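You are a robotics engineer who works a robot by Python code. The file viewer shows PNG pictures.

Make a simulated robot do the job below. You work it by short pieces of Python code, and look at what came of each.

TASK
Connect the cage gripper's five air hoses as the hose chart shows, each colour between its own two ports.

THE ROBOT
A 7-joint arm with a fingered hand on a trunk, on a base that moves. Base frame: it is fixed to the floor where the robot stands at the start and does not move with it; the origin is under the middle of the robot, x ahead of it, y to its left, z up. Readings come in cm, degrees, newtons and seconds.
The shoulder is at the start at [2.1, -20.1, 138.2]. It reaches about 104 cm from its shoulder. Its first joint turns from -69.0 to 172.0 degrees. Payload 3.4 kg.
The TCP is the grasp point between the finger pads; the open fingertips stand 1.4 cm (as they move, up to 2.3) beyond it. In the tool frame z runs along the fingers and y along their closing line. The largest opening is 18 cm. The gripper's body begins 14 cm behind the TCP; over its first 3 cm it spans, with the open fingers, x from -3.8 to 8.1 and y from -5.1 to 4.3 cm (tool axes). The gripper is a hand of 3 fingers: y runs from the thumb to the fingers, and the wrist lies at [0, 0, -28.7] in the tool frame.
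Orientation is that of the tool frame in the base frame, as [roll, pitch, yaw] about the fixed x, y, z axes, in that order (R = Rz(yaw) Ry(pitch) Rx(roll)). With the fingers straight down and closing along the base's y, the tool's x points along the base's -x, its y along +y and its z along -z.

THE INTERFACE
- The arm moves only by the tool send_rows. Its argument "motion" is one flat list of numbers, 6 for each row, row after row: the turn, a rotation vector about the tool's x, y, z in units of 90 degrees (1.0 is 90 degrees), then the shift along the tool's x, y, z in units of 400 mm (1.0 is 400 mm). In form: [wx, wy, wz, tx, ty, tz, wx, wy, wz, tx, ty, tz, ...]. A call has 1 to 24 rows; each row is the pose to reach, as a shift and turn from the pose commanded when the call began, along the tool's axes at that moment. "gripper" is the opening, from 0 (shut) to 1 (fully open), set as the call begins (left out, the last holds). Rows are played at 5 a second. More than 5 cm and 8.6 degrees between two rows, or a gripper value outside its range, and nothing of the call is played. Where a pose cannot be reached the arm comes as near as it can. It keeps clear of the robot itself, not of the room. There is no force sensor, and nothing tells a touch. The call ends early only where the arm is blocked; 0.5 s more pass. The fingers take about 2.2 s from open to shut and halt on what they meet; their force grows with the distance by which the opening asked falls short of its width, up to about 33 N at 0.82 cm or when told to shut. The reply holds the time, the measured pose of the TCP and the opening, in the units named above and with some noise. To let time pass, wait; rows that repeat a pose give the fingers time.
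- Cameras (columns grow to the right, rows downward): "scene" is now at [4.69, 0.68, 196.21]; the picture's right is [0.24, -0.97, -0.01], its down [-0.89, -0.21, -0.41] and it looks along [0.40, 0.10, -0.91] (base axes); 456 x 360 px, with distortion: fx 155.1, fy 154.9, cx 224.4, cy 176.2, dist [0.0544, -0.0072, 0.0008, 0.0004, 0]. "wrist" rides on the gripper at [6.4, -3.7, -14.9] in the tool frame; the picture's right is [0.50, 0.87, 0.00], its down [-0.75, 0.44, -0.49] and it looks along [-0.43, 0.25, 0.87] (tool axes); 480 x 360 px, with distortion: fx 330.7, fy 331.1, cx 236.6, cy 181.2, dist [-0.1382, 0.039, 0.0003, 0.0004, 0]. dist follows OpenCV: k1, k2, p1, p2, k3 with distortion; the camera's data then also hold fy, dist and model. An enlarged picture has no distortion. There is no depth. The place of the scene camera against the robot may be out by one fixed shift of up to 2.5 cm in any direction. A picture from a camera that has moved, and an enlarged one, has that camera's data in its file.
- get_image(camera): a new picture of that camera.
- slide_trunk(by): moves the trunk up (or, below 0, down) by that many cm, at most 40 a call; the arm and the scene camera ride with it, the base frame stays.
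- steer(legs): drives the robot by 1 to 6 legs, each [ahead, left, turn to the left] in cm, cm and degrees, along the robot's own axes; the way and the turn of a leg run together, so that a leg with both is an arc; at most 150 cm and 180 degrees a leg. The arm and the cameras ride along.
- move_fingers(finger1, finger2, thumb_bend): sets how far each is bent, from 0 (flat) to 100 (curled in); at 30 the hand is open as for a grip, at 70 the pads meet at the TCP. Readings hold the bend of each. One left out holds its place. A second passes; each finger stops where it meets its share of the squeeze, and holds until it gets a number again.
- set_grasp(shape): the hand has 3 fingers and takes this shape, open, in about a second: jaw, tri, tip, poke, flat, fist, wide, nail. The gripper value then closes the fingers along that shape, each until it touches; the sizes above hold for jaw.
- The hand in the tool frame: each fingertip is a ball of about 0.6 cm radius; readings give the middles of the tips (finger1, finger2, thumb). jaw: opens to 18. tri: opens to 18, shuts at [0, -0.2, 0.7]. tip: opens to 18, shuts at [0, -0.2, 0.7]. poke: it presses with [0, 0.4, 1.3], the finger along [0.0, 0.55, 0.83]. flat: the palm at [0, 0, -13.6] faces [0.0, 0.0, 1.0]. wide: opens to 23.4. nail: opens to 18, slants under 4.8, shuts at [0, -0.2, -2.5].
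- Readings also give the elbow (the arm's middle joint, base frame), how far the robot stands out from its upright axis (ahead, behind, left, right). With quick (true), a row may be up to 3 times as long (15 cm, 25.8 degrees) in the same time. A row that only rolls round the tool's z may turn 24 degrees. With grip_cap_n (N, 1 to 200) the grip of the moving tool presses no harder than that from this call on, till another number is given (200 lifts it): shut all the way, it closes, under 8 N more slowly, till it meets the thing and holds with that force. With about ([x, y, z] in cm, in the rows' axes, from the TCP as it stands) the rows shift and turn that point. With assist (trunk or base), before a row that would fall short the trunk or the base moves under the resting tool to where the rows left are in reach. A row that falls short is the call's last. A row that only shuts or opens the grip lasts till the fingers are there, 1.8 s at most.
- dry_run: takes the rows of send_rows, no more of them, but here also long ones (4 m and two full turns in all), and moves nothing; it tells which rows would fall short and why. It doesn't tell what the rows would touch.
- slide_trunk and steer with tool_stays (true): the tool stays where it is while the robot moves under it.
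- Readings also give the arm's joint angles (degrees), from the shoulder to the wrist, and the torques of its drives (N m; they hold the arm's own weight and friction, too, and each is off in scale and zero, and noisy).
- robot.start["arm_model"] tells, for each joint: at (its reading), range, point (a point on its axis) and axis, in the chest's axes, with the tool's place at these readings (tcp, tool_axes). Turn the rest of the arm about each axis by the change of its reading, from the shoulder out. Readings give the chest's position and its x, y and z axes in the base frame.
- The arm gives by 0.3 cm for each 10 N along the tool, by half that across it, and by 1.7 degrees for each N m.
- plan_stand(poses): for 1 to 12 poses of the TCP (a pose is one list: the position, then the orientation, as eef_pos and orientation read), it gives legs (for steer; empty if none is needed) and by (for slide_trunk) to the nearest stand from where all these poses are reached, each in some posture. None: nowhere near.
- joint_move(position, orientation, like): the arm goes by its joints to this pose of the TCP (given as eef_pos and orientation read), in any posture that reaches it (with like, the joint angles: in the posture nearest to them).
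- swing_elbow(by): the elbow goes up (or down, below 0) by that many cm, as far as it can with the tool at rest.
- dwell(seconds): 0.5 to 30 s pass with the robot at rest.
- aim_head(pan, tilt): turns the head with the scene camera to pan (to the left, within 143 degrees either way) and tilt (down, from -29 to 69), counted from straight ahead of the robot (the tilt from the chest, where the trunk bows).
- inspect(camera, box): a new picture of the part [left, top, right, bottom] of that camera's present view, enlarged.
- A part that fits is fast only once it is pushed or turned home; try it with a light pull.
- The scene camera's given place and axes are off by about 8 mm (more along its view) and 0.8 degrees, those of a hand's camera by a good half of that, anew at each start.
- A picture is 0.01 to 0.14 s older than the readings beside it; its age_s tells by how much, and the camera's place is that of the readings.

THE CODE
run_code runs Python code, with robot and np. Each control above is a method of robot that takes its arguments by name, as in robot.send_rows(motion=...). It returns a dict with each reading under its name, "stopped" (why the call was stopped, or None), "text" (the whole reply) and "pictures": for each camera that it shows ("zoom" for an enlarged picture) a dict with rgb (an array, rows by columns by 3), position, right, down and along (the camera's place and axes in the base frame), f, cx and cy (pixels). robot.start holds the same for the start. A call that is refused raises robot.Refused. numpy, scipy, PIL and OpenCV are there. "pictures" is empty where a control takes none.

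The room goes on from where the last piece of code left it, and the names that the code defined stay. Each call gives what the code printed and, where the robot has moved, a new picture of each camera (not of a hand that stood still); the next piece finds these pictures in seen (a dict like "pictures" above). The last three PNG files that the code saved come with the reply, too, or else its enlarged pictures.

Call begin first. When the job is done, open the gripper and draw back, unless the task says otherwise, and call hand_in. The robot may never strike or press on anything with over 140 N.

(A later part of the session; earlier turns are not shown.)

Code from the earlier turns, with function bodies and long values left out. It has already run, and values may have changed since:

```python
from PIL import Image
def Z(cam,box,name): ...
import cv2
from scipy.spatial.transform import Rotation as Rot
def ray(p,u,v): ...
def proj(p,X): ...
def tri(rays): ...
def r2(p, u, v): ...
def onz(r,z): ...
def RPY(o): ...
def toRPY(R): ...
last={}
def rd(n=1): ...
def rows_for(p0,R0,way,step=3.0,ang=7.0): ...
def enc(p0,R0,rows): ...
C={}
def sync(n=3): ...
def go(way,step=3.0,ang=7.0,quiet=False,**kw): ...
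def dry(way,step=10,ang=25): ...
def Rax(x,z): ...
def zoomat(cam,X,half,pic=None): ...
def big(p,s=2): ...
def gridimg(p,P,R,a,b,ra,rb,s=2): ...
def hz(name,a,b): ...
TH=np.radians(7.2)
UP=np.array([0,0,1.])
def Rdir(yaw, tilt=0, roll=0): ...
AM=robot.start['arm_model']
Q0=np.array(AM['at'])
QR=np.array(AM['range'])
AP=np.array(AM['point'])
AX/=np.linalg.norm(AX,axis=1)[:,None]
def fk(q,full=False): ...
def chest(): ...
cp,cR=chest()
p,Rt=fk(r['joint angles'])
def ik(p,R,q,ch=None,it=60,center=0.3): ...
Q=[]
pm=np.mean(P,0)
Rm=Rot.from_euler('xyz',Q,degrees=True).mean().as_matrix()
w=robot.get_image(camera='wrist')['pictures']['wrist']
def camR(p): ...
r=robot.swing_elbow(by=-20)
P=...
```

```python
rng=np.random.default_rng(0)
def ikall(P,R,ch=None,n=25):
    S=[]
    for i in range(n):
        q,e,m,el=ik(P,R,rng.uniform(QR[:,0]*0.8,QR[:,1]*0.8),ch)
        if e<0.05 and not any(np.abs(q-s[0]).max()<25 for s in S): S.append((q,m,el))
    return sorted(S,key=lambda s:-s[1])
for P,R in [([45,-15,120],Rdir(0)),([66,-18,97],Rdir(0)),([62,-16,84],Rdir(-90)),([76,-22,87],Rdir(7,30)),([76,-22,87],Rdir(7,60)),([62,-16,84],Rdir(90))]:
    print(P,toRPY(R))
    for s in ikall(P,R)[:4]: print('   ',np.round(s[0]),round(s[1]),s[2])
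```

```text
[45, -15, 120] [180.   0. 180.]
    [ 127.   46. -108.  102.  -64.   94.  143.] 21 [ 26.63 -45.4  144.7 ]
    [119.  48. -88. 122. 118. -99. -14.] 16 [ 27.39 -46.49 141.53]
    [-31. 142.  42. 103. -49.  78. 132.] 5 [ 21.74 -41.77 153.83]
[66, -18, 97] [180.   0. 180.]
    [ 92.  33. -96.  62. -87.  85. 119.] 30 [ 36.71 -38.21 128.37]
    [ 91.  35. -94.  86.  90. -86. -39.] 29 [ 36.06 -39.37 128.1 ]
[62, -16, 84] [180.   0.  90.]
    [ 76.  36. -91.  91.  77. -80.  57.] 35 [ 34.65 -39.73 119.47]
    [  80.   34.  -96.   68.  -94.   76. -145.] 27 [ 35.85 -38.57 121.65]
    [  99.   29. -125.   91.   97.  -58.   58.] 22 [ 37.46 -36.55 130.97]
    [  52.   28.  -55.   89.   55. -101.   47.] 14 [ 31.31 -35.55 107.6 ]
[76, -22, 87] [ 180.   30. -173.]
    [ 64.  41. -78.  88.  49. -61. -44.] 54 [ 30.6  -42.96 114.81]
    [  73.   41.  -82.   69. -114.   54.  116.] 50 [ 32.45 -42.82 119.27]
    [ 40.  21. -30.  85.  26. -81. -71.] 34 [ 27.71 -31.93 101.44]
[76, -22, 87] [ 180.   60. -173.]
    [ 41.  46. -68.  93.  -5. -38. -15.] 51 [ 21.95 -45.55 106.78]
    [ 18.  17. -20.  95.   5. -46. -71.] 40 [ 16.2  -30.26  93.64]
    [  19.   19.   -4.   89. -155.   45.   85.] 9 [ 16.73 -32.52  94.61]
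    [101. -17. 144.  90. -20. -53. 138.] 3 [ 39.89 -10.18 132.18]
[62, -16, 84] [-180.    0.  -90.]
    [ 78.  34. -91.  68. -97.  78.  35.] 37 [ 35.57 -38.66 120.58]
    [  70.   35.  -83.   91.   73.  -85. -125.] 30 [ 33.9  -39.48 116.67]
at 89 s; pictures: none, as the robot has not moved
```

```python
go(([48,-22,128],Rdir(0)))
q,e,m,el=ik([52,-22,122],Rdir(0),[119,48,-88,122,118,-99,-14]);print(q,e,m)
try:
    r=robot.joint_move(position=[52,-22,122],orientation=[180,0,180],like=[float(x) for x in q]);print(r['text']);last.update(r)
except robot.Refused as ex: print('refused',ex)
sync(1)
```

```text
at [48.05, -22.19, 127.92] err [ 0.05 -0.19 -0.08] [-0.  -0.1  0. ] w 10.81 q [-43.2, 133.4, 67.0, 88.8, -60.4, 102.4, 129.1]
[ 124.46   49.06  -97.75  107.34  116.07 -100.18  -30.82] 6.414168935891355e-14 14.82075739014492
t: 98.5
eef_pos: [51.95, -22.01, 122.01]
orientation: [-180.0, 0.1, -179.9]
grip_width: 10.82
shape: jaw
bend: [46.0, 46.0, 46.0]
fingertips: [[5.26, 2.97, 0.7], [-5.19, 2.98, 0.75], [0.01, -6.04, 0.67]]
joint angles: [127.9, 47.9, -101.7, 107.6, 117.8, -97.9, -31.0]
joint torques: [17.64, -4.1, 8.43, -4.87, -0.84, -0.11, -0.21]
elbow: [25.57, -46.26, 144.35]
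trunk travel left (down, up): [-38.7, 15.5]
robot x, y, heading: [-0.38, -0.25, -0.2]
stands out: [59.8, 25.5, 23.5, 54.8]
chest position: [0.92, -0.55, 128.2]
chest axes: [[0.9998, 0.0001, -0.0214], [0.0, 1.0, 0.0044], [0.0214, -0.0044, 0.9998]]
head pan, tilt: [13.7, 65.7]
at 99 s; pictures: scene, wrist
```

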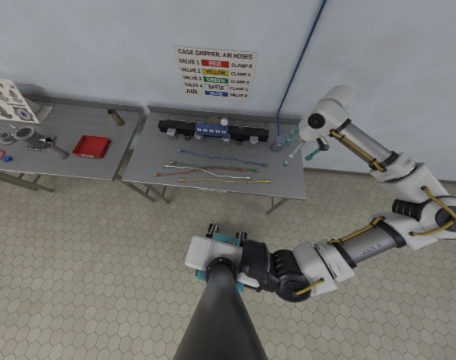

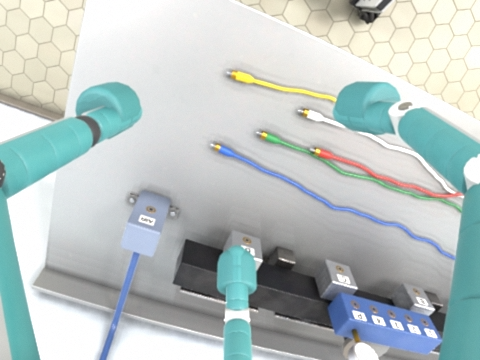

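```python
CO=np.array([6.4,-3.7,-14.9]); CR=np.array([[0.5,0.866,0],[-0.7526,0.4345,-0.4946],[-0.4284,0.2473,0.8691]]).T
U_,S_,V_=np.linalg.svd(CR);CR=U_@V_
def shot(X,half=40):
    z=zoomat('wrist',X,half); z['cp']=C['p'].copy(); z['cR']=C['R'].copy(); return z
def save(p,name,s=2): Image.fromarray(big(p,s)).save(name)
go(([67,-15,88],Rdir(-90)),gripper=0.6)
robot.dwell(seconds=0.5)
v1=shot([68.2,-14.5,82.2],60);save(v1,'a.png')
```

```text
at [66.9, -14.83, 88.06] err [-0.1   0.17  0.06] [-0.1  0.4 -0. ] w 10.82 q [100.2, 24.6, -120.5, 80.8, 103.3, -65.7, 51.2]
at 103 s; pictures: scene, wrist, a.png
```

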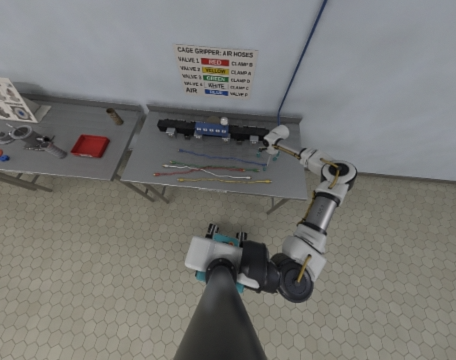

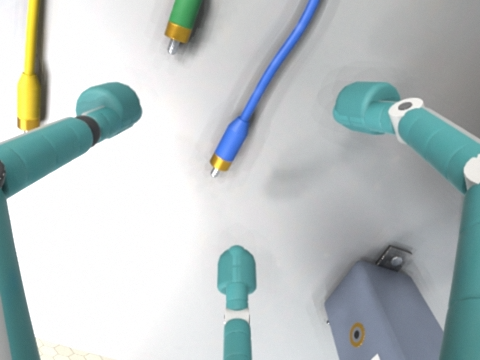

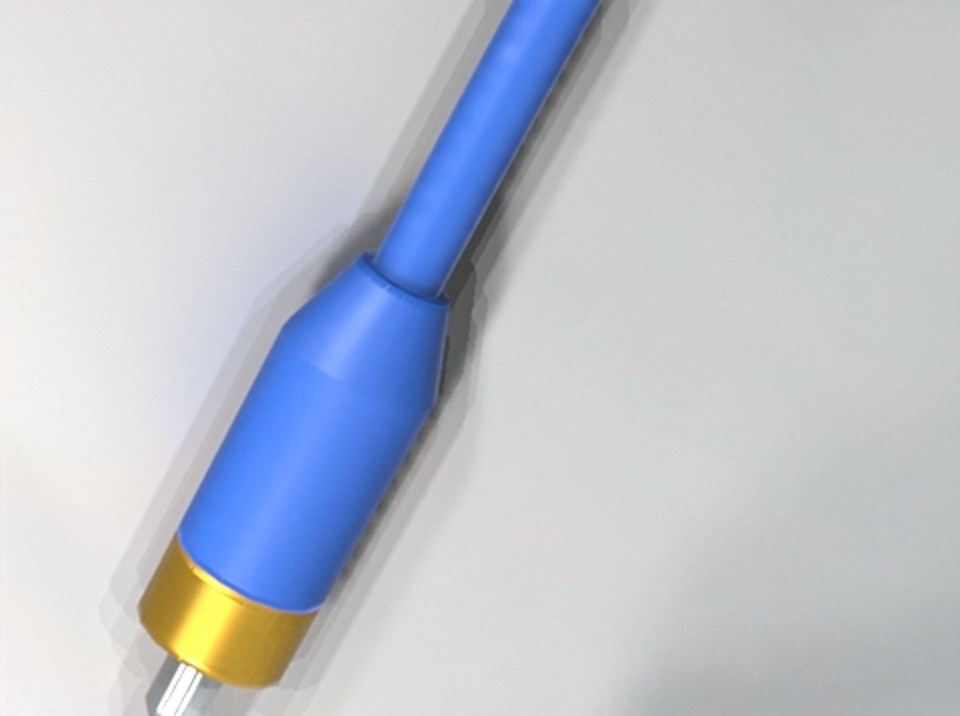

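```python
def projv(p,X):
    d=np.array(X,float)-p['position']; z=d@p['along'];x=d@p['right']/z;y=d@p['down']/z
    if p.get('dist') is not None:
        k1,k2,p1,p2,k3=p['dist']; r2_=x*x+y*y; s=1+k1*r2_+k2*r2_**2+k3*r2_**3
        x,y=x*s+2*p1*x*y+p2*(r2_+2*x*x), y*s+p1*(r2_+2*y*y)+2*p2*x*y
    return p['f']*x+p['cx'],p.get('fy',p['f'])*y+p['cy']
def ortho(p,O,ex,ey,w,h,s,grid=1.0):
    # picture on the plane through O; right=ex, up=ey; s px/cm
    W,H=int(w*s),int(h*s)
    a=(np.arange(W)-W/2)/s;b=-(np.arange(H)-H/2)/s
    X=np.array(O,float)+a[None,:,None]*np.array(ex,float)+b[:,None,None]*np.array(ey,float)
    u,v=projv(p,X)
    im=cv2.remap(p['rgb'],u.astype(np.float32),v.astype(np.float32),cv2.INTER_CUBIC)
    if grid:
        for i in np.arange(-int(w/2/grid),int(w/2/grid)+1):
            for j in np.arange(-int(h/2/grid),int(h/2/grid)+1):
                cv2.drawMarker(im,(int(round(W/2+i*grid*s)),int(round(H/2-j*grid*s))),(255,0,255) if i or j else (255,0,0),cv2.MARKER_CROSS,5 if i or j else 11,1)
    return im
views=[]
for P,yaw in [([67,-17,88],-90),([68,-17,88],-30),([67,-17,88],30),([67,-17,88],90)]:
    go((P,Rdir(yaw)),quiet=True);robot.dwell(seconds=0.5)
    v=shot([68,-15.5,82.2],60);views.append(v)
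ims=[ortho(v,[68,-15.5,82.2],[0,-1,0],[1,0,0],7,4,65) for v in views]
Image.fromarray(np.vstack([np.hstack(ims[:2]),np.hstack(ims[2:])])).save('a.png')
save(views[2],'b.png')
```

```text
at 112 s; pictures: scene, wrist, a.png, b.png
```

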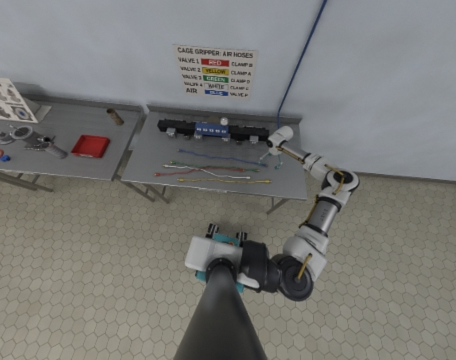

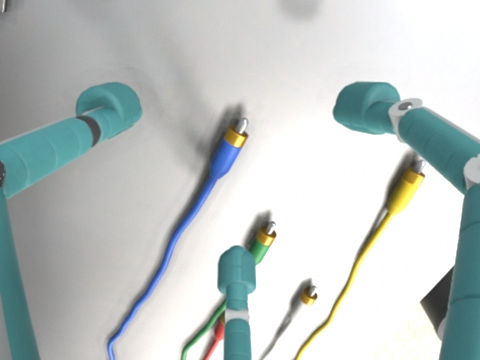

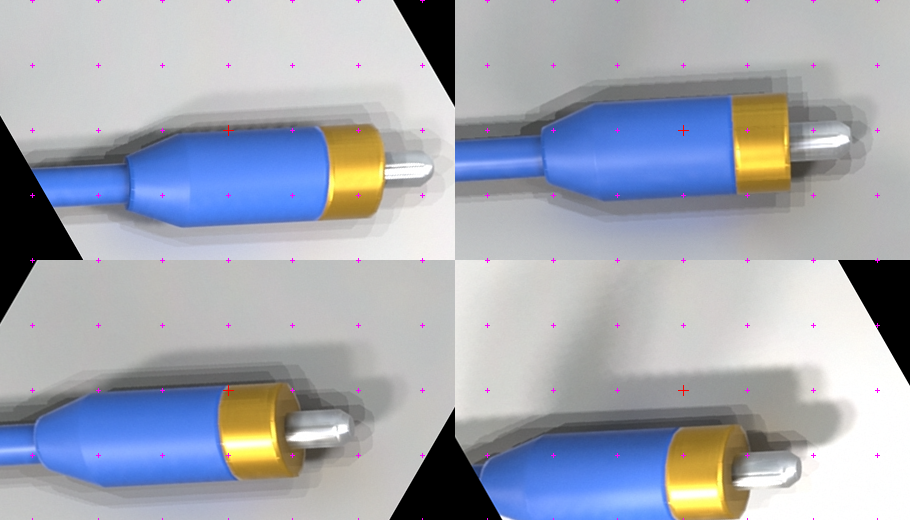

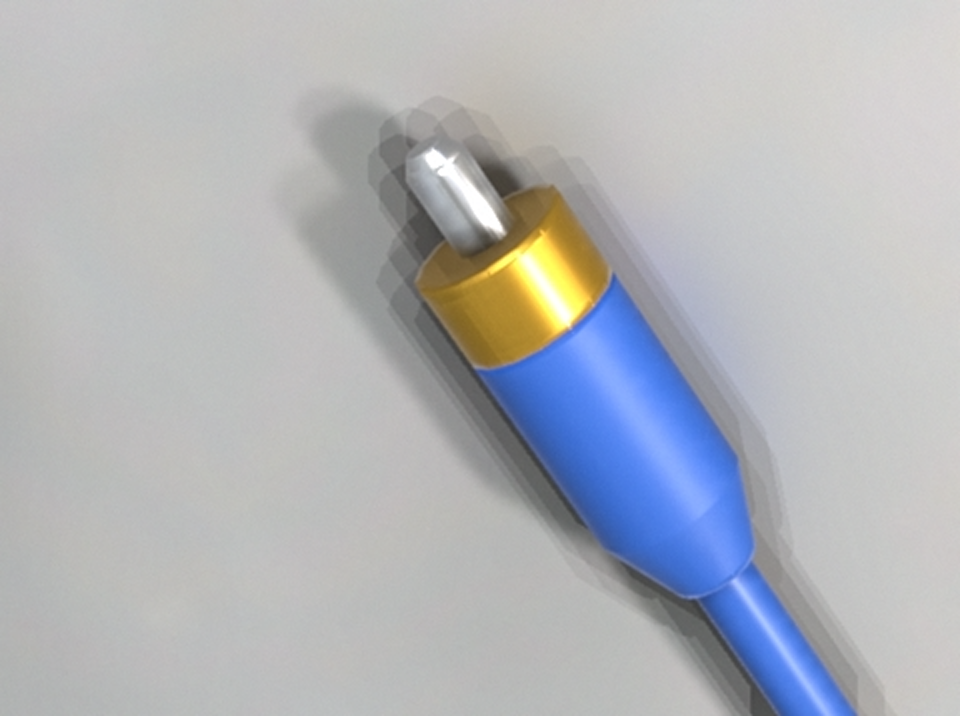

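```python
go(([66,-19,92],Rdir(7)),quiet=True)
go(([74,-22.5,90],Rdir(7,40)));robot.dwell(seconds=0.5)
v=shot([82.9,-21.7,87.2],40);save(v,'a.png')
```

```text
at [73.94, -22.52, 90.07] err [-0.06 -0.02  0.07] [-0.27  0.27 -0.09] w 10.82 q [90.2, 48.9, -118.1, 102.5, 37.2, -43.0, -12.8]
at 118 s; pictures: scene, wrist, a.png
```

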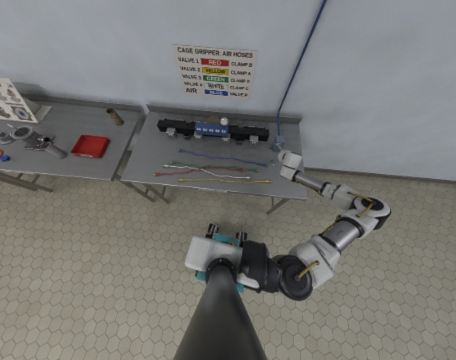

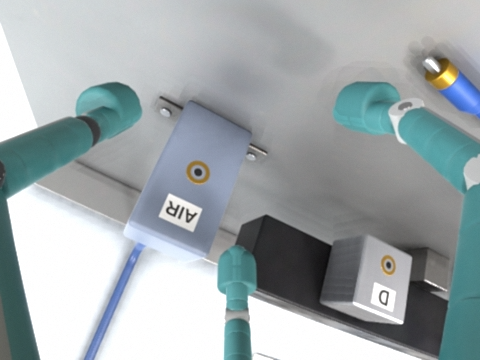

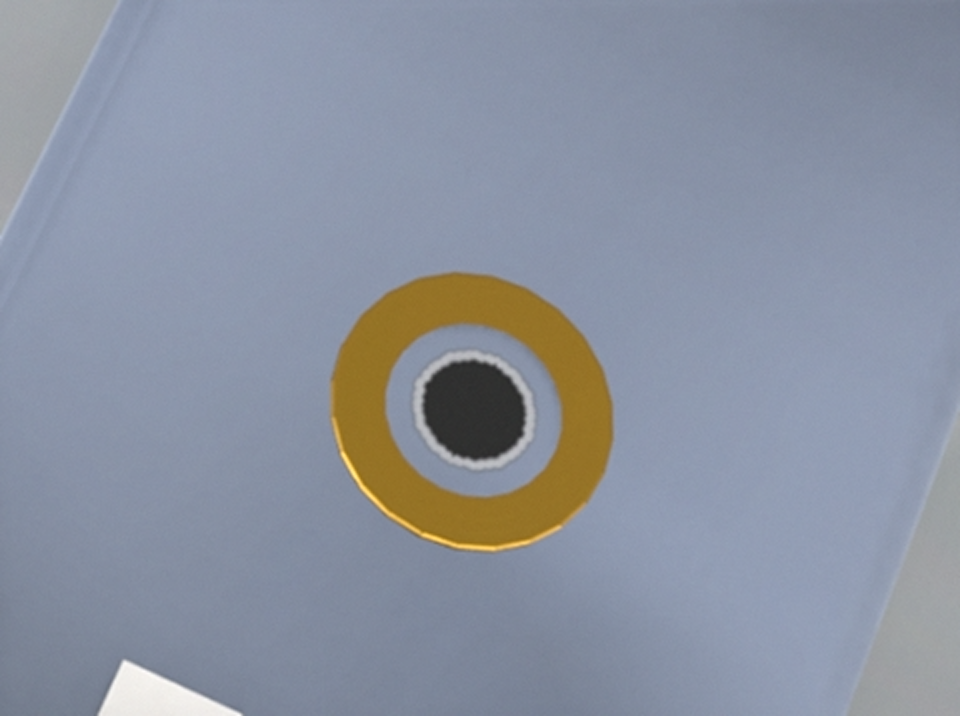

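```python
def port_det(p,near=None):
    im=cv2.GaussianBlur(p['rgb'],(0,0),1.0).astype(np.float32)
    s=(im[...,0]-im[...,2])/(im.sum(2)+30)
    m=(s>0.10).astype(np.uint8)
    cs,hi=cv2.findContours(m,cv2.RETR_CCOMP,cv2.CHAIN_APPROX_NONE)
    best=None
    if hi is None: return None
    near=np.array(im.shape[1::-1])/2 if near is None else near
    for c,h in zip(cs,hi[0]):
        if h[3]==-1 and h[2]!=-1 and len(c)>40:
            e=cv2.fitEllipse(c);a=cv2.contourArea(c)
            if abs(a/(np.pi*e[1][0]*e[1][1]/4)-1)>0.03: continue
            d=np.linalg.norm(np.array(e[0])-near)
            if best is None or d<best[0]: best=(d,e,c)
    if best is None: return None
    _,e,c=best
    mk=np.zeros(m.shape,np.uint8);cv2.ellipse(mk,(e[0],(e[1][0]*0.52,e[1][1]*0.52),e[2]),1,-1)
    g=im.mean(2);lo=np.percentile(g[mk>0],10);hi_=np.percentile(g[mk>0],85)
    wgt=np.clip(((lo+hi_)/2-g)/(0.2*(hi_-lo))+0.5,0,1)*mk
    yy,xx=np.mgrid[:m.shape[0],:m.shape[1]]
    return dict(uv=np.array([(wgt*xx).sum(),(wgt*yy).sum()])/wgt.sum(),ell=e,cont=c[:,0,:],area=wgt.sum())
PORT={'AIR':np.array([82.9,-21.7,87.2]),'D':np.array([80.4,-2.9,87.1]),'C':np.array([77.6,18,87.1])}
obs=[];nst=[0]
def look_ports(names):
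    robot.dwell(seconds=0.5)
    w=robot.get_image(camera='wrist')['pictures']['wrist'];nst[0]+=1;got=[]
    for n in names:
        if (PORT[n]-w['position'])@w['along']<3: continue
        u,v=proj(w,PORT[n])
        if not(15<u<465 and 15<v<345): continue
        z=zoomat('wrist',PORT[n],40,w);d=port_det(z,proj(z,PORT[n]))
        if d is None: continue
        obs.append(dict(n=n,st=nst[0],pic=z,det=d,cp=C['p'].copy(),cR=C['R'].copy()));got.append(n)
    return got
def Rz(a): return Rot.from_euler('z',a,degrees=True).as_matrix()
print(look_ports(PORT))
poses=[([72,-22,90],Rdir(7,15)),([72,-22,91],Rdir(40,25)),([72,-22,91],Rdir(-30,25)),([72,-18,93],Rdir(-30,50)),
([70,-12,93],Rdir(-10,55)),([68,-12,95],Rdir(7,30)),([70,-4,91],Rdir(7,15)),([70,-4,91],Rdir(35,35)),([70,-4,91],Rdir(-35,35))]
for P,R in poses:
    go((P,R),quiet=True);print(look_ports(PORT),last['joint angles'])
# rolled about the fingers' axis
for a in (-50,50,100):
    go(([68,-10,97],Rdir(7,50)@Rz(a)),quiet=True);print(look_ports(PORT),last['joint angles'])
go(([66,-10,97],Rdir(7,30)),quiet=True)
for n in PORT:
    rs=[ray(o['pic'],*o['det']['uv']) for o in obs if o['n']==n]
    if len(rs)>1: X,e=tri(rs);print(n,X,np.array(e))
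```

```text
['AIR', 'D']
['AIR', 'D'] [99.6, 36.4, -120.0, 88.3, 86.0, -54.9, -42.7]
['AIR', 'C'] [94.9, 45.4, -113.8, 90.7, 90.1, -44.1, -84.3]
['AIR'] [93.2, 34.7, -114.9, 93.7, 63.2, -68.2, 9.5]
['AIR'] [90.5, 28.8, -122.7, 102.5, 33.5, -81.3, 34.4]
['D'] [87.9, 32.9, -125.3, 109.9, 14.4, -73.9, 29.5]
['D', 'C'] [104.1, 37.6, -125.2, 111.4, 55.5, -52.4, -6.9]
['D', 'C'] [100.7, 19.5, -120.1, 88.8, 85.6, -56.5, -24.7]
['D', 'C'] [98.3, 34.4, -124.3, 103.7, 54.0, -34.1, -32.2]
['AIR', 'D'] [89.2, 13.4, -111.6, 91.1, 55.5, -84.8, 31.3]
['D', 'C'] [96.3, 41.7, -125.1, 118.8, 18.5, -59.1, -36.2]
['AIR', 'D'] [72.1, 45.1, -95.1, 118.8, 18.5, -68.2, 43.5]
['AIR', 'D'] [60.0, 43.3, -80.4, 118.6, 16.9, -72.3, 84.3]
AIR [ 81.48 -22.03  88.19] [0.04 0.26 0.17 0.08 0.2  0.34 0.21 0.48]
D [78.88 -3.5  88.15] [0.1  0.32 0.09 0.13 0.16 0.13 0.22 0.42 0.24 0.5 ]
C [76.12 17.12 88.18] [0.3  0.22 0.15 0.05 0.45]
at 151 s; pictures: scene, wrist, 218_zoom.png, 222_zoom.png, 223_zoom.png
```

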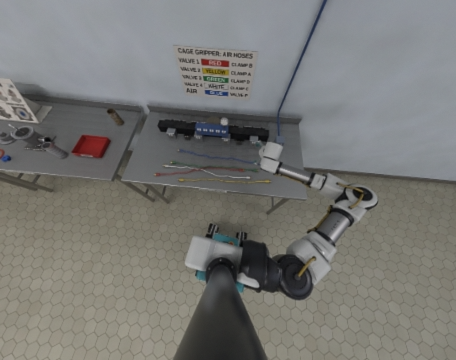

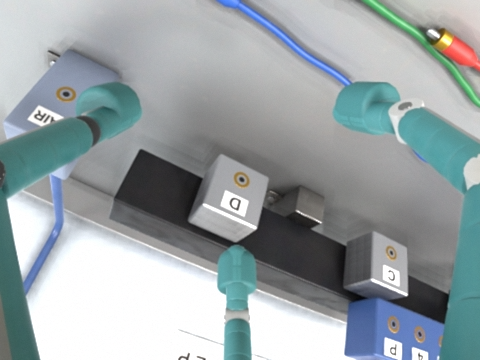

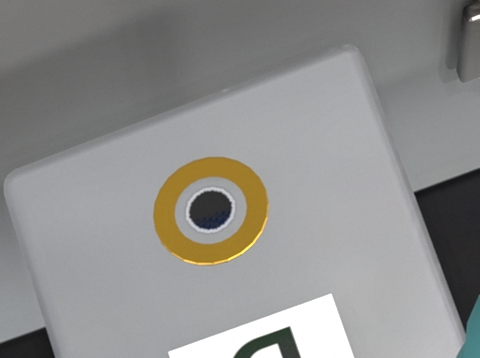

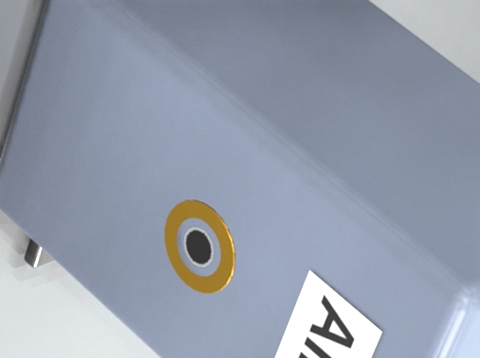

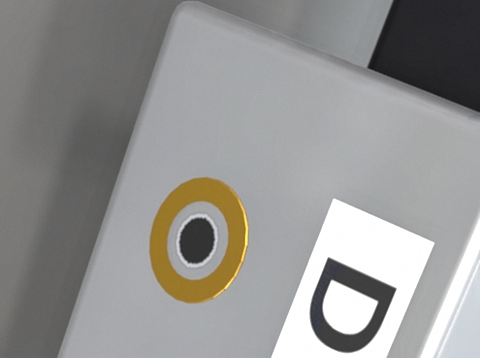

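```python
from scipy.optimize import least_squares
def feat(o):
    p=o['pic'];e=o['det']['ell']
    t=np.linspace(0,2*np.pi,12,endpoint=False);a=np.radians(e[2])
    pts=np.array(e[0])+np.outer(np.cos(t)*e[1][0]/2,[np.cos(a),np.sin(a)])+np.outer(np.sin(t)*e[1][1]/2,[-np.sin(a),np.cos(a)])
    return np.c_[(pts[:,0]-p['cx'])/p['f'],(pts[:,1]-p['cy'])/p['f'],np.ones(len(t))]
def bundle(obs,verbose=True,sp=0.06,sa=0.12):
    names=sorted({o['n'] for o in obs});sts=sorted({o['st'] for o in obs})
    F=[feat(o) for o in obs];RC=[camR(o['pic']) for o in obs]
    def f(x):
        dt,dr,rad,th=x[:3],x[3:6],x[6],x[7];P=x[8:8+3*len(names)].reshape(-1,3);S=x[8+3*len(names):].reshape(-1,6)
        n=np.array([np.cos(th),np.sin(th),0]);dR=Rot.from_rotvec(dr).as_matrix();res=[]
        for o,D,Rc in zip(obs,F,RC):
            s=S[sts.index(o['st'])];X=P[names.index(o['n'])]
            Rs=Rot.from_rotvec(s[3:]).as_matrix()
            c=o['cp']+Rs@(o['pic']['position']+Rc@dt-o['cp'])+s[:3];d=D@(Rs@Rc@dR).T
            Y=c+d*(((X-c)@n)/(d@n))[:,None]
            res.append((np.linalg.norm(Y-X,axis=1)-rad)/0.02)
        return np.r_[np.concatenate(res),(S[:,:3]/sp).ravel(),(np.degrees(S[:,3:])/sa).ravel(),dt/0.4,np.degrees(dr)/0.5]
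    x0=np.r_[np.zeros(6),0.9,TH,np.concatenate([PORT[n] for n in names]),np.zeros(6*len(sts))]
    s=least_squares(f,x0,x_scale='jac');x=s.x;sd=np.sqrt(np.diag(np.linalg.inv(s.jac.T@s.jac)))
    S=x[8+3*len(names):].reshape(-1,6)
    print('cost',s.cost,'dt',x[:3],sd[:3],'dr',np.degrees(x[3:6]),np.degrees(sd[3:6]),'rad %.3f'%x[6],'th',np.degrees(x[7]),'stance sd',S[:,:3].std(0),np.degrees(S[:,3:]).std(0))
    for i,n in enumerate(names): PORT[n]=x[8+3*i:11+3*i].copy();print(n,PORT[n],sd[8+3*i:11+3*i])
    return x,S
PORT.update(AIR=np.array([81.48,-22.03,88.19]),D=np.array([78.88,-3.5,88.15]),C=np.array([76.12,17.12,88.18]))
x,S=bundle(obs)
# reading vs command
for st in sorted({o['st'] for o in obs}):
    o=[o for o in obs if o['st']==st][0];Rt=camR(o['pic'])@CR.T;pt=o['pic']['position']-Rt@CO
    print(pt-o['cp'],np.degrees(Rot.from_matrix(Rt@o['cR'].T).as_rotvec()),S[st-1,:3],np.degrees(S[st-1,3:]))
```

```text
cost 36.003707400860755 dt [-0.12 -0.43  0.07] [0.07 0.07 0.07] dr [0.22 0.42 0.07] [0.11 0.12 0.12] rad 0.891 th 8.035968599938558 stance sd [0.05 0.04 0.05] [0.05 0.05 0.07]
AIR [ 81.75 -22.06  87.5 ] [0.05 0.04 0.06]
C [76.09 17.08 87.62] [0.1  0.13 0.09]
D [79.06 -3.44 87.54] [0.05 0.04 0.06]
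[-0.02  0.07 -0.13] [-0.27  0.5   0.04] [ 0.01  0.03 -0.01] [ 0.04 -0.01 -0.04]
[ 0.2   0.25 -0.1 ] [-0.19  0.3   0.08] [-0.1  -0.11 -0.05] [-0.08  0.02  0.09]
[0.17 0.16 0.05] [ 0.17  0.12 -0.2 ] [-0.08 -0.01 -0.1 ] [-0.09  0.06  0.08]
[-0.04  0.05 -0.26] [ 0.09  0.33 -0.24] [0.08 0.06 0.12] [ 0.01 -0.1   0.04]
[-0.12  0.13 -0.18] [-0.08  0.36 -0.39] [0.03 0.01 0.06] [-0.01 -0.06  0.02]
[ 0.13  0.07 -0.28] [ 0.02  0.29 -0.04] [-0.01  0.04  0.03] [ 0.03 -0.01  0.03]
[ 0.16  0.14 -0.25] [-0.14  0.2  -0.26] [-0.05 -0.07  0.02] [ 0.07 -0.    0.12]
[-0.    0.05 -0.13] [ 0.03  0.39 -0.16] [0.08 0.   0.04] [ 0.04 -0.08 -0.07]
[ 0.06  0.13 -0.07] [-0.17  0.11 -0.42] [0.03 0.01 0.  ] [-0.04 -0.04  0.  ]
[ 0.05  0.07 -0.06] [-0.06  0.23  0.12] [-0.04 -0.01 -0.03] [ 0.08  0.04 -0.11]
[-0.02 -0.02  0.01] [-0.12  0.03 -0.35] [ 0.04  0.03 -0.02] [-0.02 -0.05 -0.1 ]
[ 0.09  0.11 -0.12] [ 0.06  0.39 -0.03] [ 0.01  0.01 -0.01] [-0.01 -0.    0.01]
[ 0.13  0.18 -0.11] [0.08 0.31 0.01] [ 0.01  0.01 -0.06] [0.02 0.04 0.03]
at 151 s; pictures: none, as the robot has not moved
```

```python
CAL=dict(dt=x[:3].copy(),dr=x[3:6].copy())
TH=np.radians(8.2); N=np.array([np.cos(TH),np.sin(TH),0]); L=np.array([-np.sin(TH),np.cos(TH),0])
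def fix(p):
    if p.get('fixed'): return p
    q=dict(p);Rc=camR(p);q['position']=p['position']+Rc@CAL['dt'];R2_=Rc@Rot.from_rotvec(CAL['dr']).as_matrix()
    q['right'],q['down'],q['along']=R2_.T;q['fixed']=True;q['raw']=(p['position'],Rc);return q
# plug model: s measured from the collar's front face, backward positive
PM=dict(r=0.70,col=0.82,cyl=2.8,end=3.55,re=0.36,pin=0.95,rp=0.26)
def basis(a):
    a=a/np.linalg.norm(a);e1=np.cross(UP,a) if abs(a[2])<0.95 else np.cross([1,0,0],a);e1/=np.linalg.norm(e1);return a,e1,np.cross(a,e1)
def circ(F,a,s,r,n=48):
    a,e1,e2=basis(np.array(a,float));t=np.linspace(0,2*np.pi,n,endpoint=False)
    return F-a*s+r*(np.outer(np.cos(t),e1)+np.outer(np.sin(t),e2))
def hull(p,F,a,rings,sc=1):
    X=np.vstack([circ(F,a,s,r) for s,r in rings]);u,v=projv(p,X)
    return cv2.convexHull(((np.c_[u,v]+.5)*sc-.5).astype(np.float32))[:,0]
def draw_plug(im,p,F,a,sc=2,M=None,col=(255,0,255)):
    M=M or PM
    for rings in ([(0,M['r']),(M['col'],M['r'])],[(0,M['r']),(M['cyl'],M['r']),(M['end'],M['re'])],[(0,M['rp']),(-M['pin']+0.15,M['rp']),(-M['pin'],M['rp']*0.55)]):
        cv2.polylines(im,[np.round(hull(p,F,a,rings,sc)*8).astype(np.int32)],True,col,1,cv2.LINE_AA,3)
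    return im
def sdist(H,P):
    # signed distance from points to a convex polygon
    A=H.astype(float);B=np.roll(A,-1,0);E=B-A;ln=np.linalg.norm(E,axis=1)+1e-9
    nn=np.c_[E[:,1],-E[:,0]]/ln[:,None]
    if ((A.mean(0)-A)*nn).sum(1).mean()>0: nn=-nn
    k=ln>1e-2
    return (((P[:,None,:]-A[None,k])*nn[None,k]).sum(2)).max(1)
def hull64(p,F,a,rings):
    X=np.vstack([circ(F,a,s,r) for s,r in rings]);u,v=projv(p,X);Q=np.c_[u,v]
    return Q[cv2.convexHull(Q.astype(np.float32),returnPoints=False)[:,0]]
def bigc(m):
    cs,_=cv2.findContours(m.astype(np.uint8),cv2.RETR_EXTERNAL,cv2.CHAIN_APPROX_NONE);return max(cs,key=cv2.contourArea)[:,0].astype(float)
vs=[fix(v) for v in views];cons=[]
for v in vs:
    im=cv2.GaussianBlur(v['rgb'],(0,0),0.7).astype(float);d=im[...,0]-im[...,2]
    m=cv2.morphologyEx((np.abs(d)>50).astype(np.uint8),cv2.MORPH_CLOSE,np.ones((5,5)))
    c=bigc(m);g=bigc(cv2.morphologyEx((d>45).astype(np.uint8),cv2.MORPH_CLOSE,np.ones((5,5))))
    cons.append((c[::3],g[::3]))
def f(x):
    F=x[:3];a=np.array([np.cos(x[3]),np.sin(x[3]),x[4]]);r,col,cyl,end,re=x[5:10];res=[]
    for i,(v,(c,g)) in enumerate(zip(vs,cons)):
        Fi=F+x[10+3*i:13+3*i]
        res.append(np.tanh(sdist(hull64(v,Fi,a,[(0,r),(cyl,r),(end,re)]),c)/3)*3+0.5)
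        res.append(np.tanh(sdist(hull64(v,Fi,a,[(0,r),(col,r)]),g)/3)*3*0.5+0.25)
    return np.r_[np.concatenate(res),x[10:]/0.02]
Fs=[tri([ray(v,*g.mean(0)) for v,(c,g) in zip(vs,cons)])];print(Fs)
F0=Fs[0][0]+[0,-0.4,0]
x0=np.r_[F0,np.radians(-87),0,0.7,0.82,2.8,3.55,0.36,np.concatenate([onz(ray(v,*g.mean(0)),F0[2])-Fs[0][0] for v,(c,g) in zip(vs,cons)])]
s=least_squares(f,x0,diff_step=None,loss='soft_l1');xx=s.x;print(xx[:3],np.degrees(xx[3:5]),np.round(xx[5:10],3).tolist(),xx[10:])
ims=[draw_plug(v['rgb'].copy(),v,xx[:3]+xx[10+3*i:13+3*i],[np.cos(xx[3]),np.sin(xx[3]),xx[4]],1,dict(PM,r=xx[5],col=xx[6],cyl=xx[7],end=xx[8],re=xx[9])) for i,v in enumerate(vs)]
Image.fromarray(np.vstack([np.hstack(ims[:2]),np.hstack(ims[2:])])).save('a.png')
```

```text
[(array([ 67.02, -16.67,  82.83]), [0.0339217123801348, 0.023087054396006907, 0.0866674424663276, 0.09512515585609731])]
[ 67.06 -17.01  82.66] [-86.71  -0.73] [0.682, 0.777, 2.778, 4.707, -0.001] [-0.01  0.01 -0.    0.05 -0.06  0.06 -0.07 -0.01 -0.03  0.01  0.06 -0.  ]
at 151 s; pictures: a.png
```

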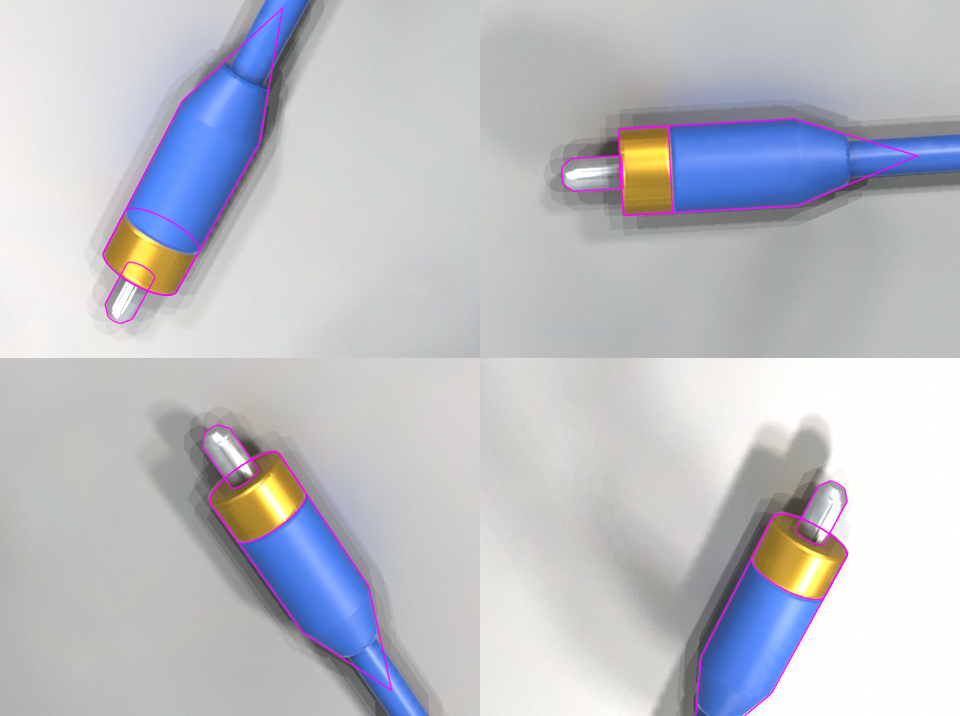

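```python
PM.update(r=0.69,col=0.79,cyl=2.79,end=3.6,re=0.41,pin=0.92,rp=0.25)
go(([62,-31,95],Rdir(7,0)))
for b in [(70,70,70),(66,66,0),(66,66,15),(66,66,85),(66,66,100),(80,80,55),(70,70,58)]:
    r=robot.move_fingers(finger1=b[0],finger2=b[1],thumb_bend=b[2]);r=robot.dwell(seconds=1.0);print(b,r['bend'],r['fingertips'])
def tipsW(r):
    return np.array(r['eef_pos'])+np.array(r['fingertips'])@RPY(r['orientation']).T
def probe(R,z0,z1):
    go(([62,-31,z0+2],R),quiet=True);go(([62,-31,z0],R),quiet=True)
    t0=None
    for z in np.arange(z0,z1-0.01,-0.15):
        go(([62,-31,z],R),quiet=True);r=last
        tq=np.array(r['joint torques']);t0=tq if t0 is None else t0
        print('%.2f'%z,'dz %.2f'%(r['eef_pos'][2]-z),'tipz',tipsW(r)[:,2],'dtq',tq-t0)
        if np.abs(tq-t0).max()>3.5: break
    go(([62,-31,z0+3],R),quiet=True)
probe(Rdir(7,0),84.2,83.0)
```

```text
at [62.11, -30.94, 94.86] err [ 0.11  0.06 -0.14] [ 0.01 -0.1   0.  ] w 10.82 q [95.6, 50.6, -100.7, 95.1, 91.7, -82.3, -52.8]
(70, 70, 70) [70.0, 70.0, 70.0] [[0.61, 0.39, 0.77], [-0.59, 0.33, 0.86], [0.04, -0.74, 0.68]]
(66, 66, 0) [66.0, 66.0, 0.0] [[1.26, 0.74, 0.8], [-1.34, 0.76, 0.77], [0.0, -13.87, -1.51]]
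(66, 66, 15) [66.0, 66.0, 16.0] [[1.26, 0.74, 0.8], [-1.34, 0.76, 0.77], [-0.07, -11.76, -0.3]]
(66, 66, 85) [66.0, 66.0, 85.0] [[1.26, 0.74, 0.8], [-1.34, 0.76, 0.77], [-0.04, 2.84, -1.12]]
(66, 66, 100) [66.0, 66.0, 100.0] [[1.26, 0.74, 0.8], [-1.34, 0.76, 0.77], [-0.04, 5.3, -3.73]]
(80, 80, 55) [74.0, 74.0, 68.0] [[0.34, -1.42, -0.33], [-0.4, -1.45, -0.31], [-0.02, -0.03, 0.08]]
(70, 70, 58) [75.0, 70.0, 64.0] [[0.41, -2.72, -0.09], [-0.6, 0.28, 0.77], [0.0, -1.4, 0.35]]
84.20 dz -0.06 tipz [83.41 83.36 83.37] dtq [0. 0. 0. 0. 0. 0. 0.]
84.05 dz -0.12 tipz [83.2  83.15 83.16] dtq [-0.53 -0.69 -0.39 -0.36 -0.1   0.19  0.04]
83.90 dz 0.04 tipz [83.21 83.16 83.17] dtq [-1.03 -0.1  -0.29 -0.5  -0.14  0.22  0.04]
83.75 dz -0.04 tipz [82.98 82.93 82.94] dtq [-0.53 -0.36 -0.31 -0.18 -0.07  0.09 -0.05]
83.60 dz -0.03 tipz [82.84 82.79 82.8 ] dtq [-0.97 -0.87  0.14 -0.68 -0.16  0.21 -0.04]
83.45 dz 0.00 tipz [82.72 82.76 82.68] dtq [-1.19  0.31 -0.66 -0.35 -0.07  0.21  0.01]
83.30 dz 0.10 tipz [82.67 82.71 82.63] dtq [-1.82 -0.8  -0.92 -0.43  0.05  0.03  0.07]
83.15 dz 0.33 tipz [82.75 82.79 82.71] dtq [-3.27 -1.58 -1.76 -0.19  0.22  0.61 -0.05]
83.00 dz 0.38 tipz [82.67 82.7  82.62] dtq [-4.63 -1.54 -2.64 -0.85  0.23  0.56  0.04]
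at 177 s; pictures: scene, wrist
```

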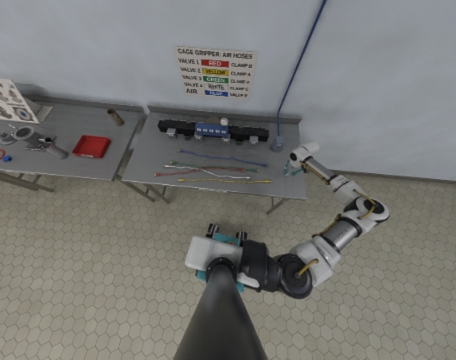

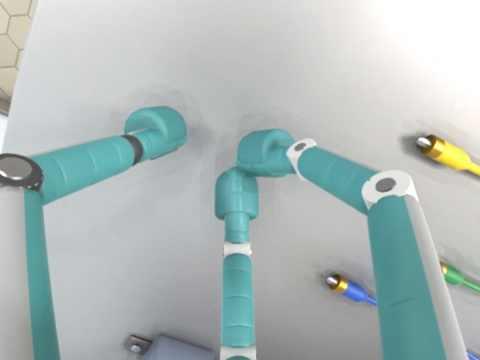

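```python
print(last['fingertips'],last['bend'])
probe(Rdir(7,35),85.2,83.0)
```

```text
[[0.55, 0.34, 0.74], [-0.59, 0.31, 0.75], [-0.03, -3.55, 0.7]] [70.0, 70.0, 57.0]
85.20 dz -0.19 tipz [84.09 84.73 84.44] dtq [0. 0. 0. 0. 0. 0. 0.]
85.05 dz -0.16 tipz [83.97 84.61 84.32] dtq [-0.2   0.1  -0.06  0.65 -0.18  0.    0.09]
84.90 dz -0.06 tipz [83.92 84.56 84.27] dtq [-0.19 -0.41  0.07  0.68 -0.24 -0.01  0.05]
84.75 dz -0.07 tipz [83.76 84.4  84.11] dtq [ 0.05  1.09 -0.19  0.85 -0.18  0.07  0.16]
84.60 dz -0.12 tipz [83.56 84.2  83.91] dtq [-0.12  0.14 -0.08  0.87 -0.17 -0.2   0.06]
84.45 dz 0.02 tipz [83.55 84.19 83.9 ] dtq [-0.05  0.66  0.01  0.17 -0.2   0.07  0.08]
84.30 dz 0.01 tipz [83.39 84.03 83.74] dtq [-0.17  0.68 -0.21  0.63 -0.18  0.04  0.04]
84.15 dz 0.07 tipz [83.3  83.94 83.65] dtq [-0.07 -0.2  -0.5   0.17 -0.21  0.04  0.02]
84.00 dz -0.06 tipz [83.02 83.66 83.37] dtq [ 0.32  0.19  0.29  0.5  -0.24  0.01  0.06]
83.85 dz -0.09 tipz [82.84 83.48 83.19] dtq [-0.29  0.   -0.02  0.64 -0.13  0.    0.08]
83.70 dz 0.05 tipz [82.83 83.47 83.18] dtq [-0.07  0.66 -0.1   0.24 -0.22  0.05  0.03]
83.55 dz 0.04 tipz [82.75 83.31 83.02] dtq [-0.3   0.17 -0.28  0.48  0.04 -0.11  0.05]
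83.40 dz 0.29 tipz [82.82 83.44 83.12] dtq [-0.71  1.05 -1.28  0.01  0.3  -0.32  0.01]
83.25 dz 0.17 tipz [82.61 83.06 82.85] dtq [-2.5   0.73 -2.87  1.18  0.93 -0.36 -0.01]
83.10 dz 0.22 tipz [82.6  83.   82.76] dtq [-3.81 -0.66 -3.79  0.62  1.32 -0.25  0.  ]
at 188 s; pictures: scene, wrist
```

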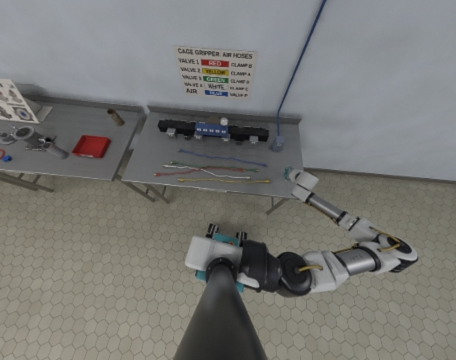

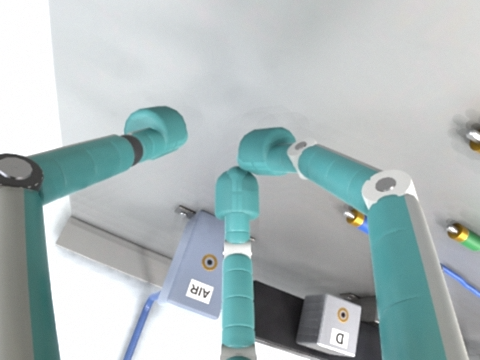

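```python
ZP=82.66
def vec(yaw,pitch=0):
    a,b=np.radians([yaw,pitch]);return np.array([np.cos(a)*np.cos(b),np.sin(a)*np.cos(b),np.sin(b)])
TIPM=np.array([0,0.35,0.75])
def grasp_pose(F,yaw,side=0.0,up=0.0,s=2.1,tilt=25,roll=4.5,zt=82.76):
    a=vec(yaw);l=np.cross(UP,a)
    R=Rot.from_rotvec(a*np.radians(roll)).as_matrix()@Rdir(yaw,tilt)
    M=np.array(F)-a*s+l*(1.27+side);M[2]=zt+0.6*np.sin(np.radians(tilt))+up
    return M-R@TIPM,R
F=np.array([67.06,-17.01,ZP]);yaw=-86.7
P,R=grasp_pose(F,yaw);print([P+R@t for t in ([0.6,0.35,0.75],[-0.6,0.35,0.75],[0,-2.25,0.72])])
go(([62,-28,94],Rdir(7,20)),quiet=True)
robot.move_fingers(finger1=70,finger2=70,thumb_bend=55)
go(grasp_pose(F,yaw,0.4,9));go(grasp_pose(F,yaw,0.4,3))
robot.dwell(seconds=0.5)
v=fix(shot(F-vec(yaw)*1.4,55))
Image.fromarray(draw_plug(big(v),v,F,vec(yaw))).save('a.png')
```

```text
[array([ 68.2 , -14.3 ,  82.76]), array([ 68.22, -15.38,  83.27]), array([ 65.62, -14.98,  82.84])]
at [68.17, -14.6, 92.71] err [-0.02 -0.08  0.05] [ 0.21  0.33 -0.16] w 2.87 q [83.2, 17.9, -94.0, 78.7, 67.2, -101.3, 58.7]
at [68.12, -14.55, 86.56] err [-0.07 -0.03 -0.1 ] [ 0.21  0.33 -0.06] w 2.87 q [78.4, 16.2, -96.7, 74.5, 63.9, -96.0, 58.8]
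at 195 s; pictures: scene, wrist, a.png
```

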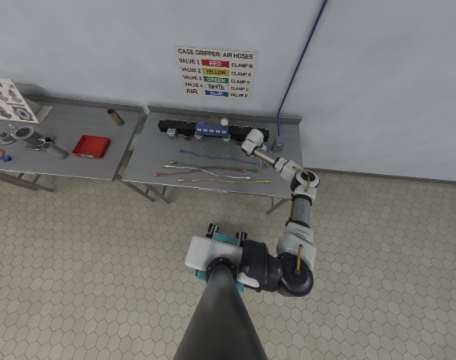

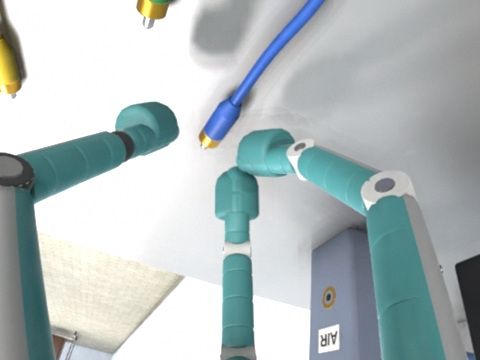

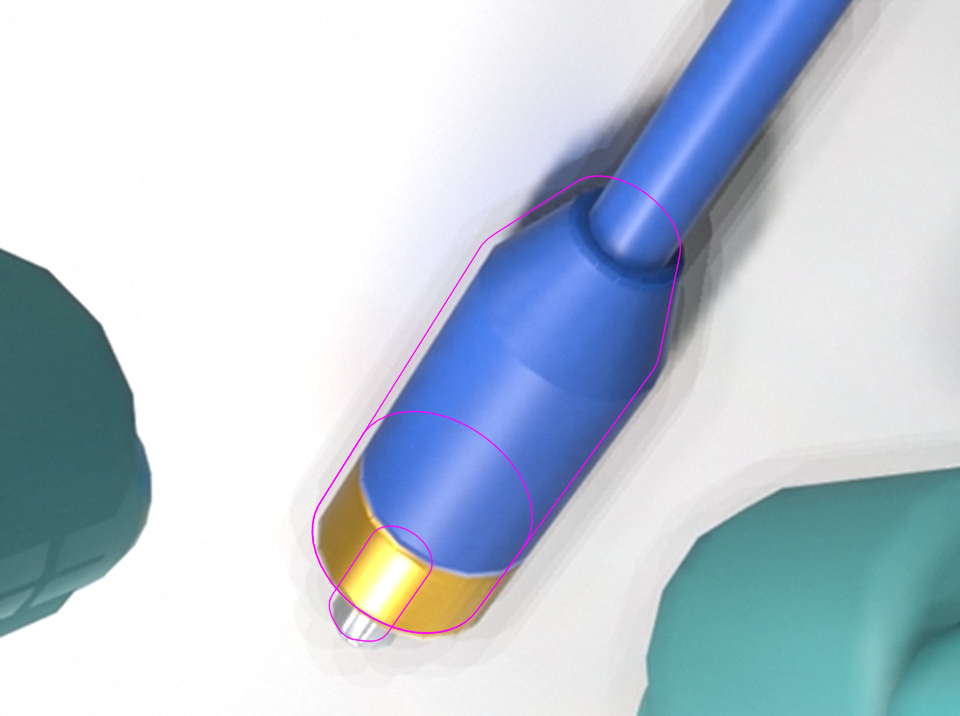

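```python
F=F+[0.04,-0.04,0]
go(grasp_pose(F,yaw,0.4,0.8),quiet=True);go(grasp_pose(F,yaw,0.4,0),quiet=True);print(tipsW(last))
go(grasp_pose(F,yaw,0.03,0),quiet=True);print(tipsW(last))
v=fix(shot(F-vec(yaw)*1.6,55));im1=draw_plug(v['rgb'].copy(),v,F,vec(yaw),1)
r=robot.move_fingers(thumb_bend=72);print(r['bend'],r['fingertips'])
r=robot.dwell(seconds=1.5);print(r['bend'],r['fingertips']);print(tipsW(r))
v=fix(shot(F-vec(yaw)*1.6,55));im2=draw_plug(v['rgb'].copy(),v,F,vec(yaw),1)
Image.fromarray(np.hstack([im1,im2])).save('a.png')
```

```text
[[ 68.46 -14.39  82.8 ]
 [ 68.41 -15.57  83.31]
 [ 64.19 -15.12  82.79]]
[[ 68.12 -14.23  82.77]
 [ 68.08 -15.42  83.29]
 [ 63.74 -14.94  82.84]]
[70.0, 70.0, 60.0] [[0.63, 0.36, 0.71], [-0.69, 0.23, 0.8], [0.02, -3.08, 0.78]]
[70.0, 70.0, 60.0] [[0.63, 0.36, 0.71], [-0.69, 0.23, 0.8], [0.02, -3.08, 0.78]]
[[ 68.12 -14.32  82.89]
 [ 68.02 -15.57  83.35]
 [ 64.71 -15.1   82.85]]
at 200 s; pictures: scene, wrist, a.png
```

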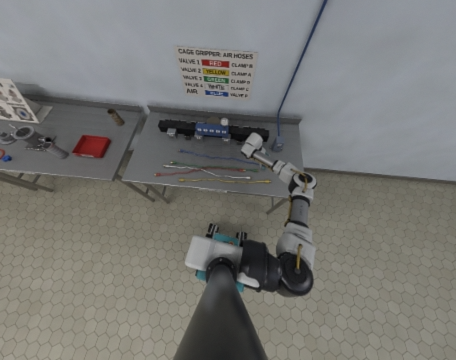

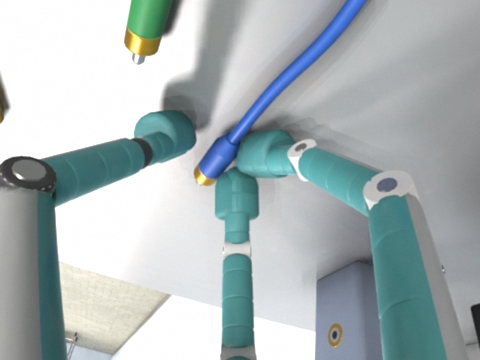

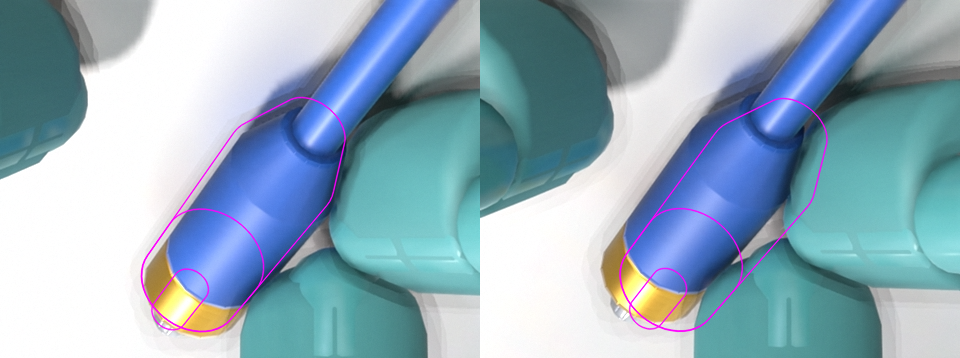

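```python
print(r['text'])
go(grasp_pose(F,yaw,0.03,0.15),quiet=True);print(last['bend'],last['fingertips'],last['joint torques'])
r=robot.move_fingers(thumb_bend=72);print(r['bend'],r['fingertips'])
r=robot.dwell(seconds=1.5);print(r['bend'],r['fingertips']);print(tipsW(r))
v=fix(shot(F-vec(yaw)*1.6,55));Image.fromarray(draw_plug(big(v),v,F,vec(yaw))).save('a.png')
```

```text
t: 199.9
eef_pos: [67.71, -14.62, 83.77]
orientation: [175.7, 24.7, 91.4]
grip_width: 1.97
shape: fingers
bend: [70.0, 70.0, 60.0]
fingertips: [[0.63, 0.36, 0.71], [-0.69, 0.23, 0.8], [0.02, -3.08, 0.78]]
joint angles: [76.0, 15.8, -97.3, 72.9, 62.3, -94.1, 58.8]
joint torques: [23.07, 0.2, 6.62, -0.83, -0.96, 0.45, -0.08]
elbow: [39.21, -27.6, 117.71]
trunk travel left (down, up): [-38.7, 15.5]
robot x, y, heading: [-0.38, -0.25, -0.2]
stands out: [70.9, 25.5, 23.5, 35.4]
chest position: [0.82, -0.26, 128.18]
chest axes: [[0.9998, 0.0001, -0.0218], [0.0, 1.0, 0.0025], [0.0218, -0.0025, 0.9998]]
head pan, tilt: [13.7, 65.7]
[70.0, 70.0, 60.0] [[0.63, 0.36, 0.71], [-0.69, 0.23, 0.8], [0.02, -3.08, 0.78]] [24.23, 0.39, 7.11, -0.49, -0.95, 0.18, -0.11]
[70.0, 70.0, 66.0] [[0.58, 0.23, 0.82], [-0.62, 0.13, 0.66], [0.01, -1.98, 0.8]]
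[70.0, 70.0, 66.0] [[0.58, 0.23, 0.82], [-0.62, 0.13, 0.66], [0.01, -1.98, 0.8]]
[[ 68.02 -14.46  82.82]
 [ 67.93 -15.49  83.46]
 [ 65.83 -15.1   82.92]]
at 203 s; pictures: scene, wrist, a.png
```

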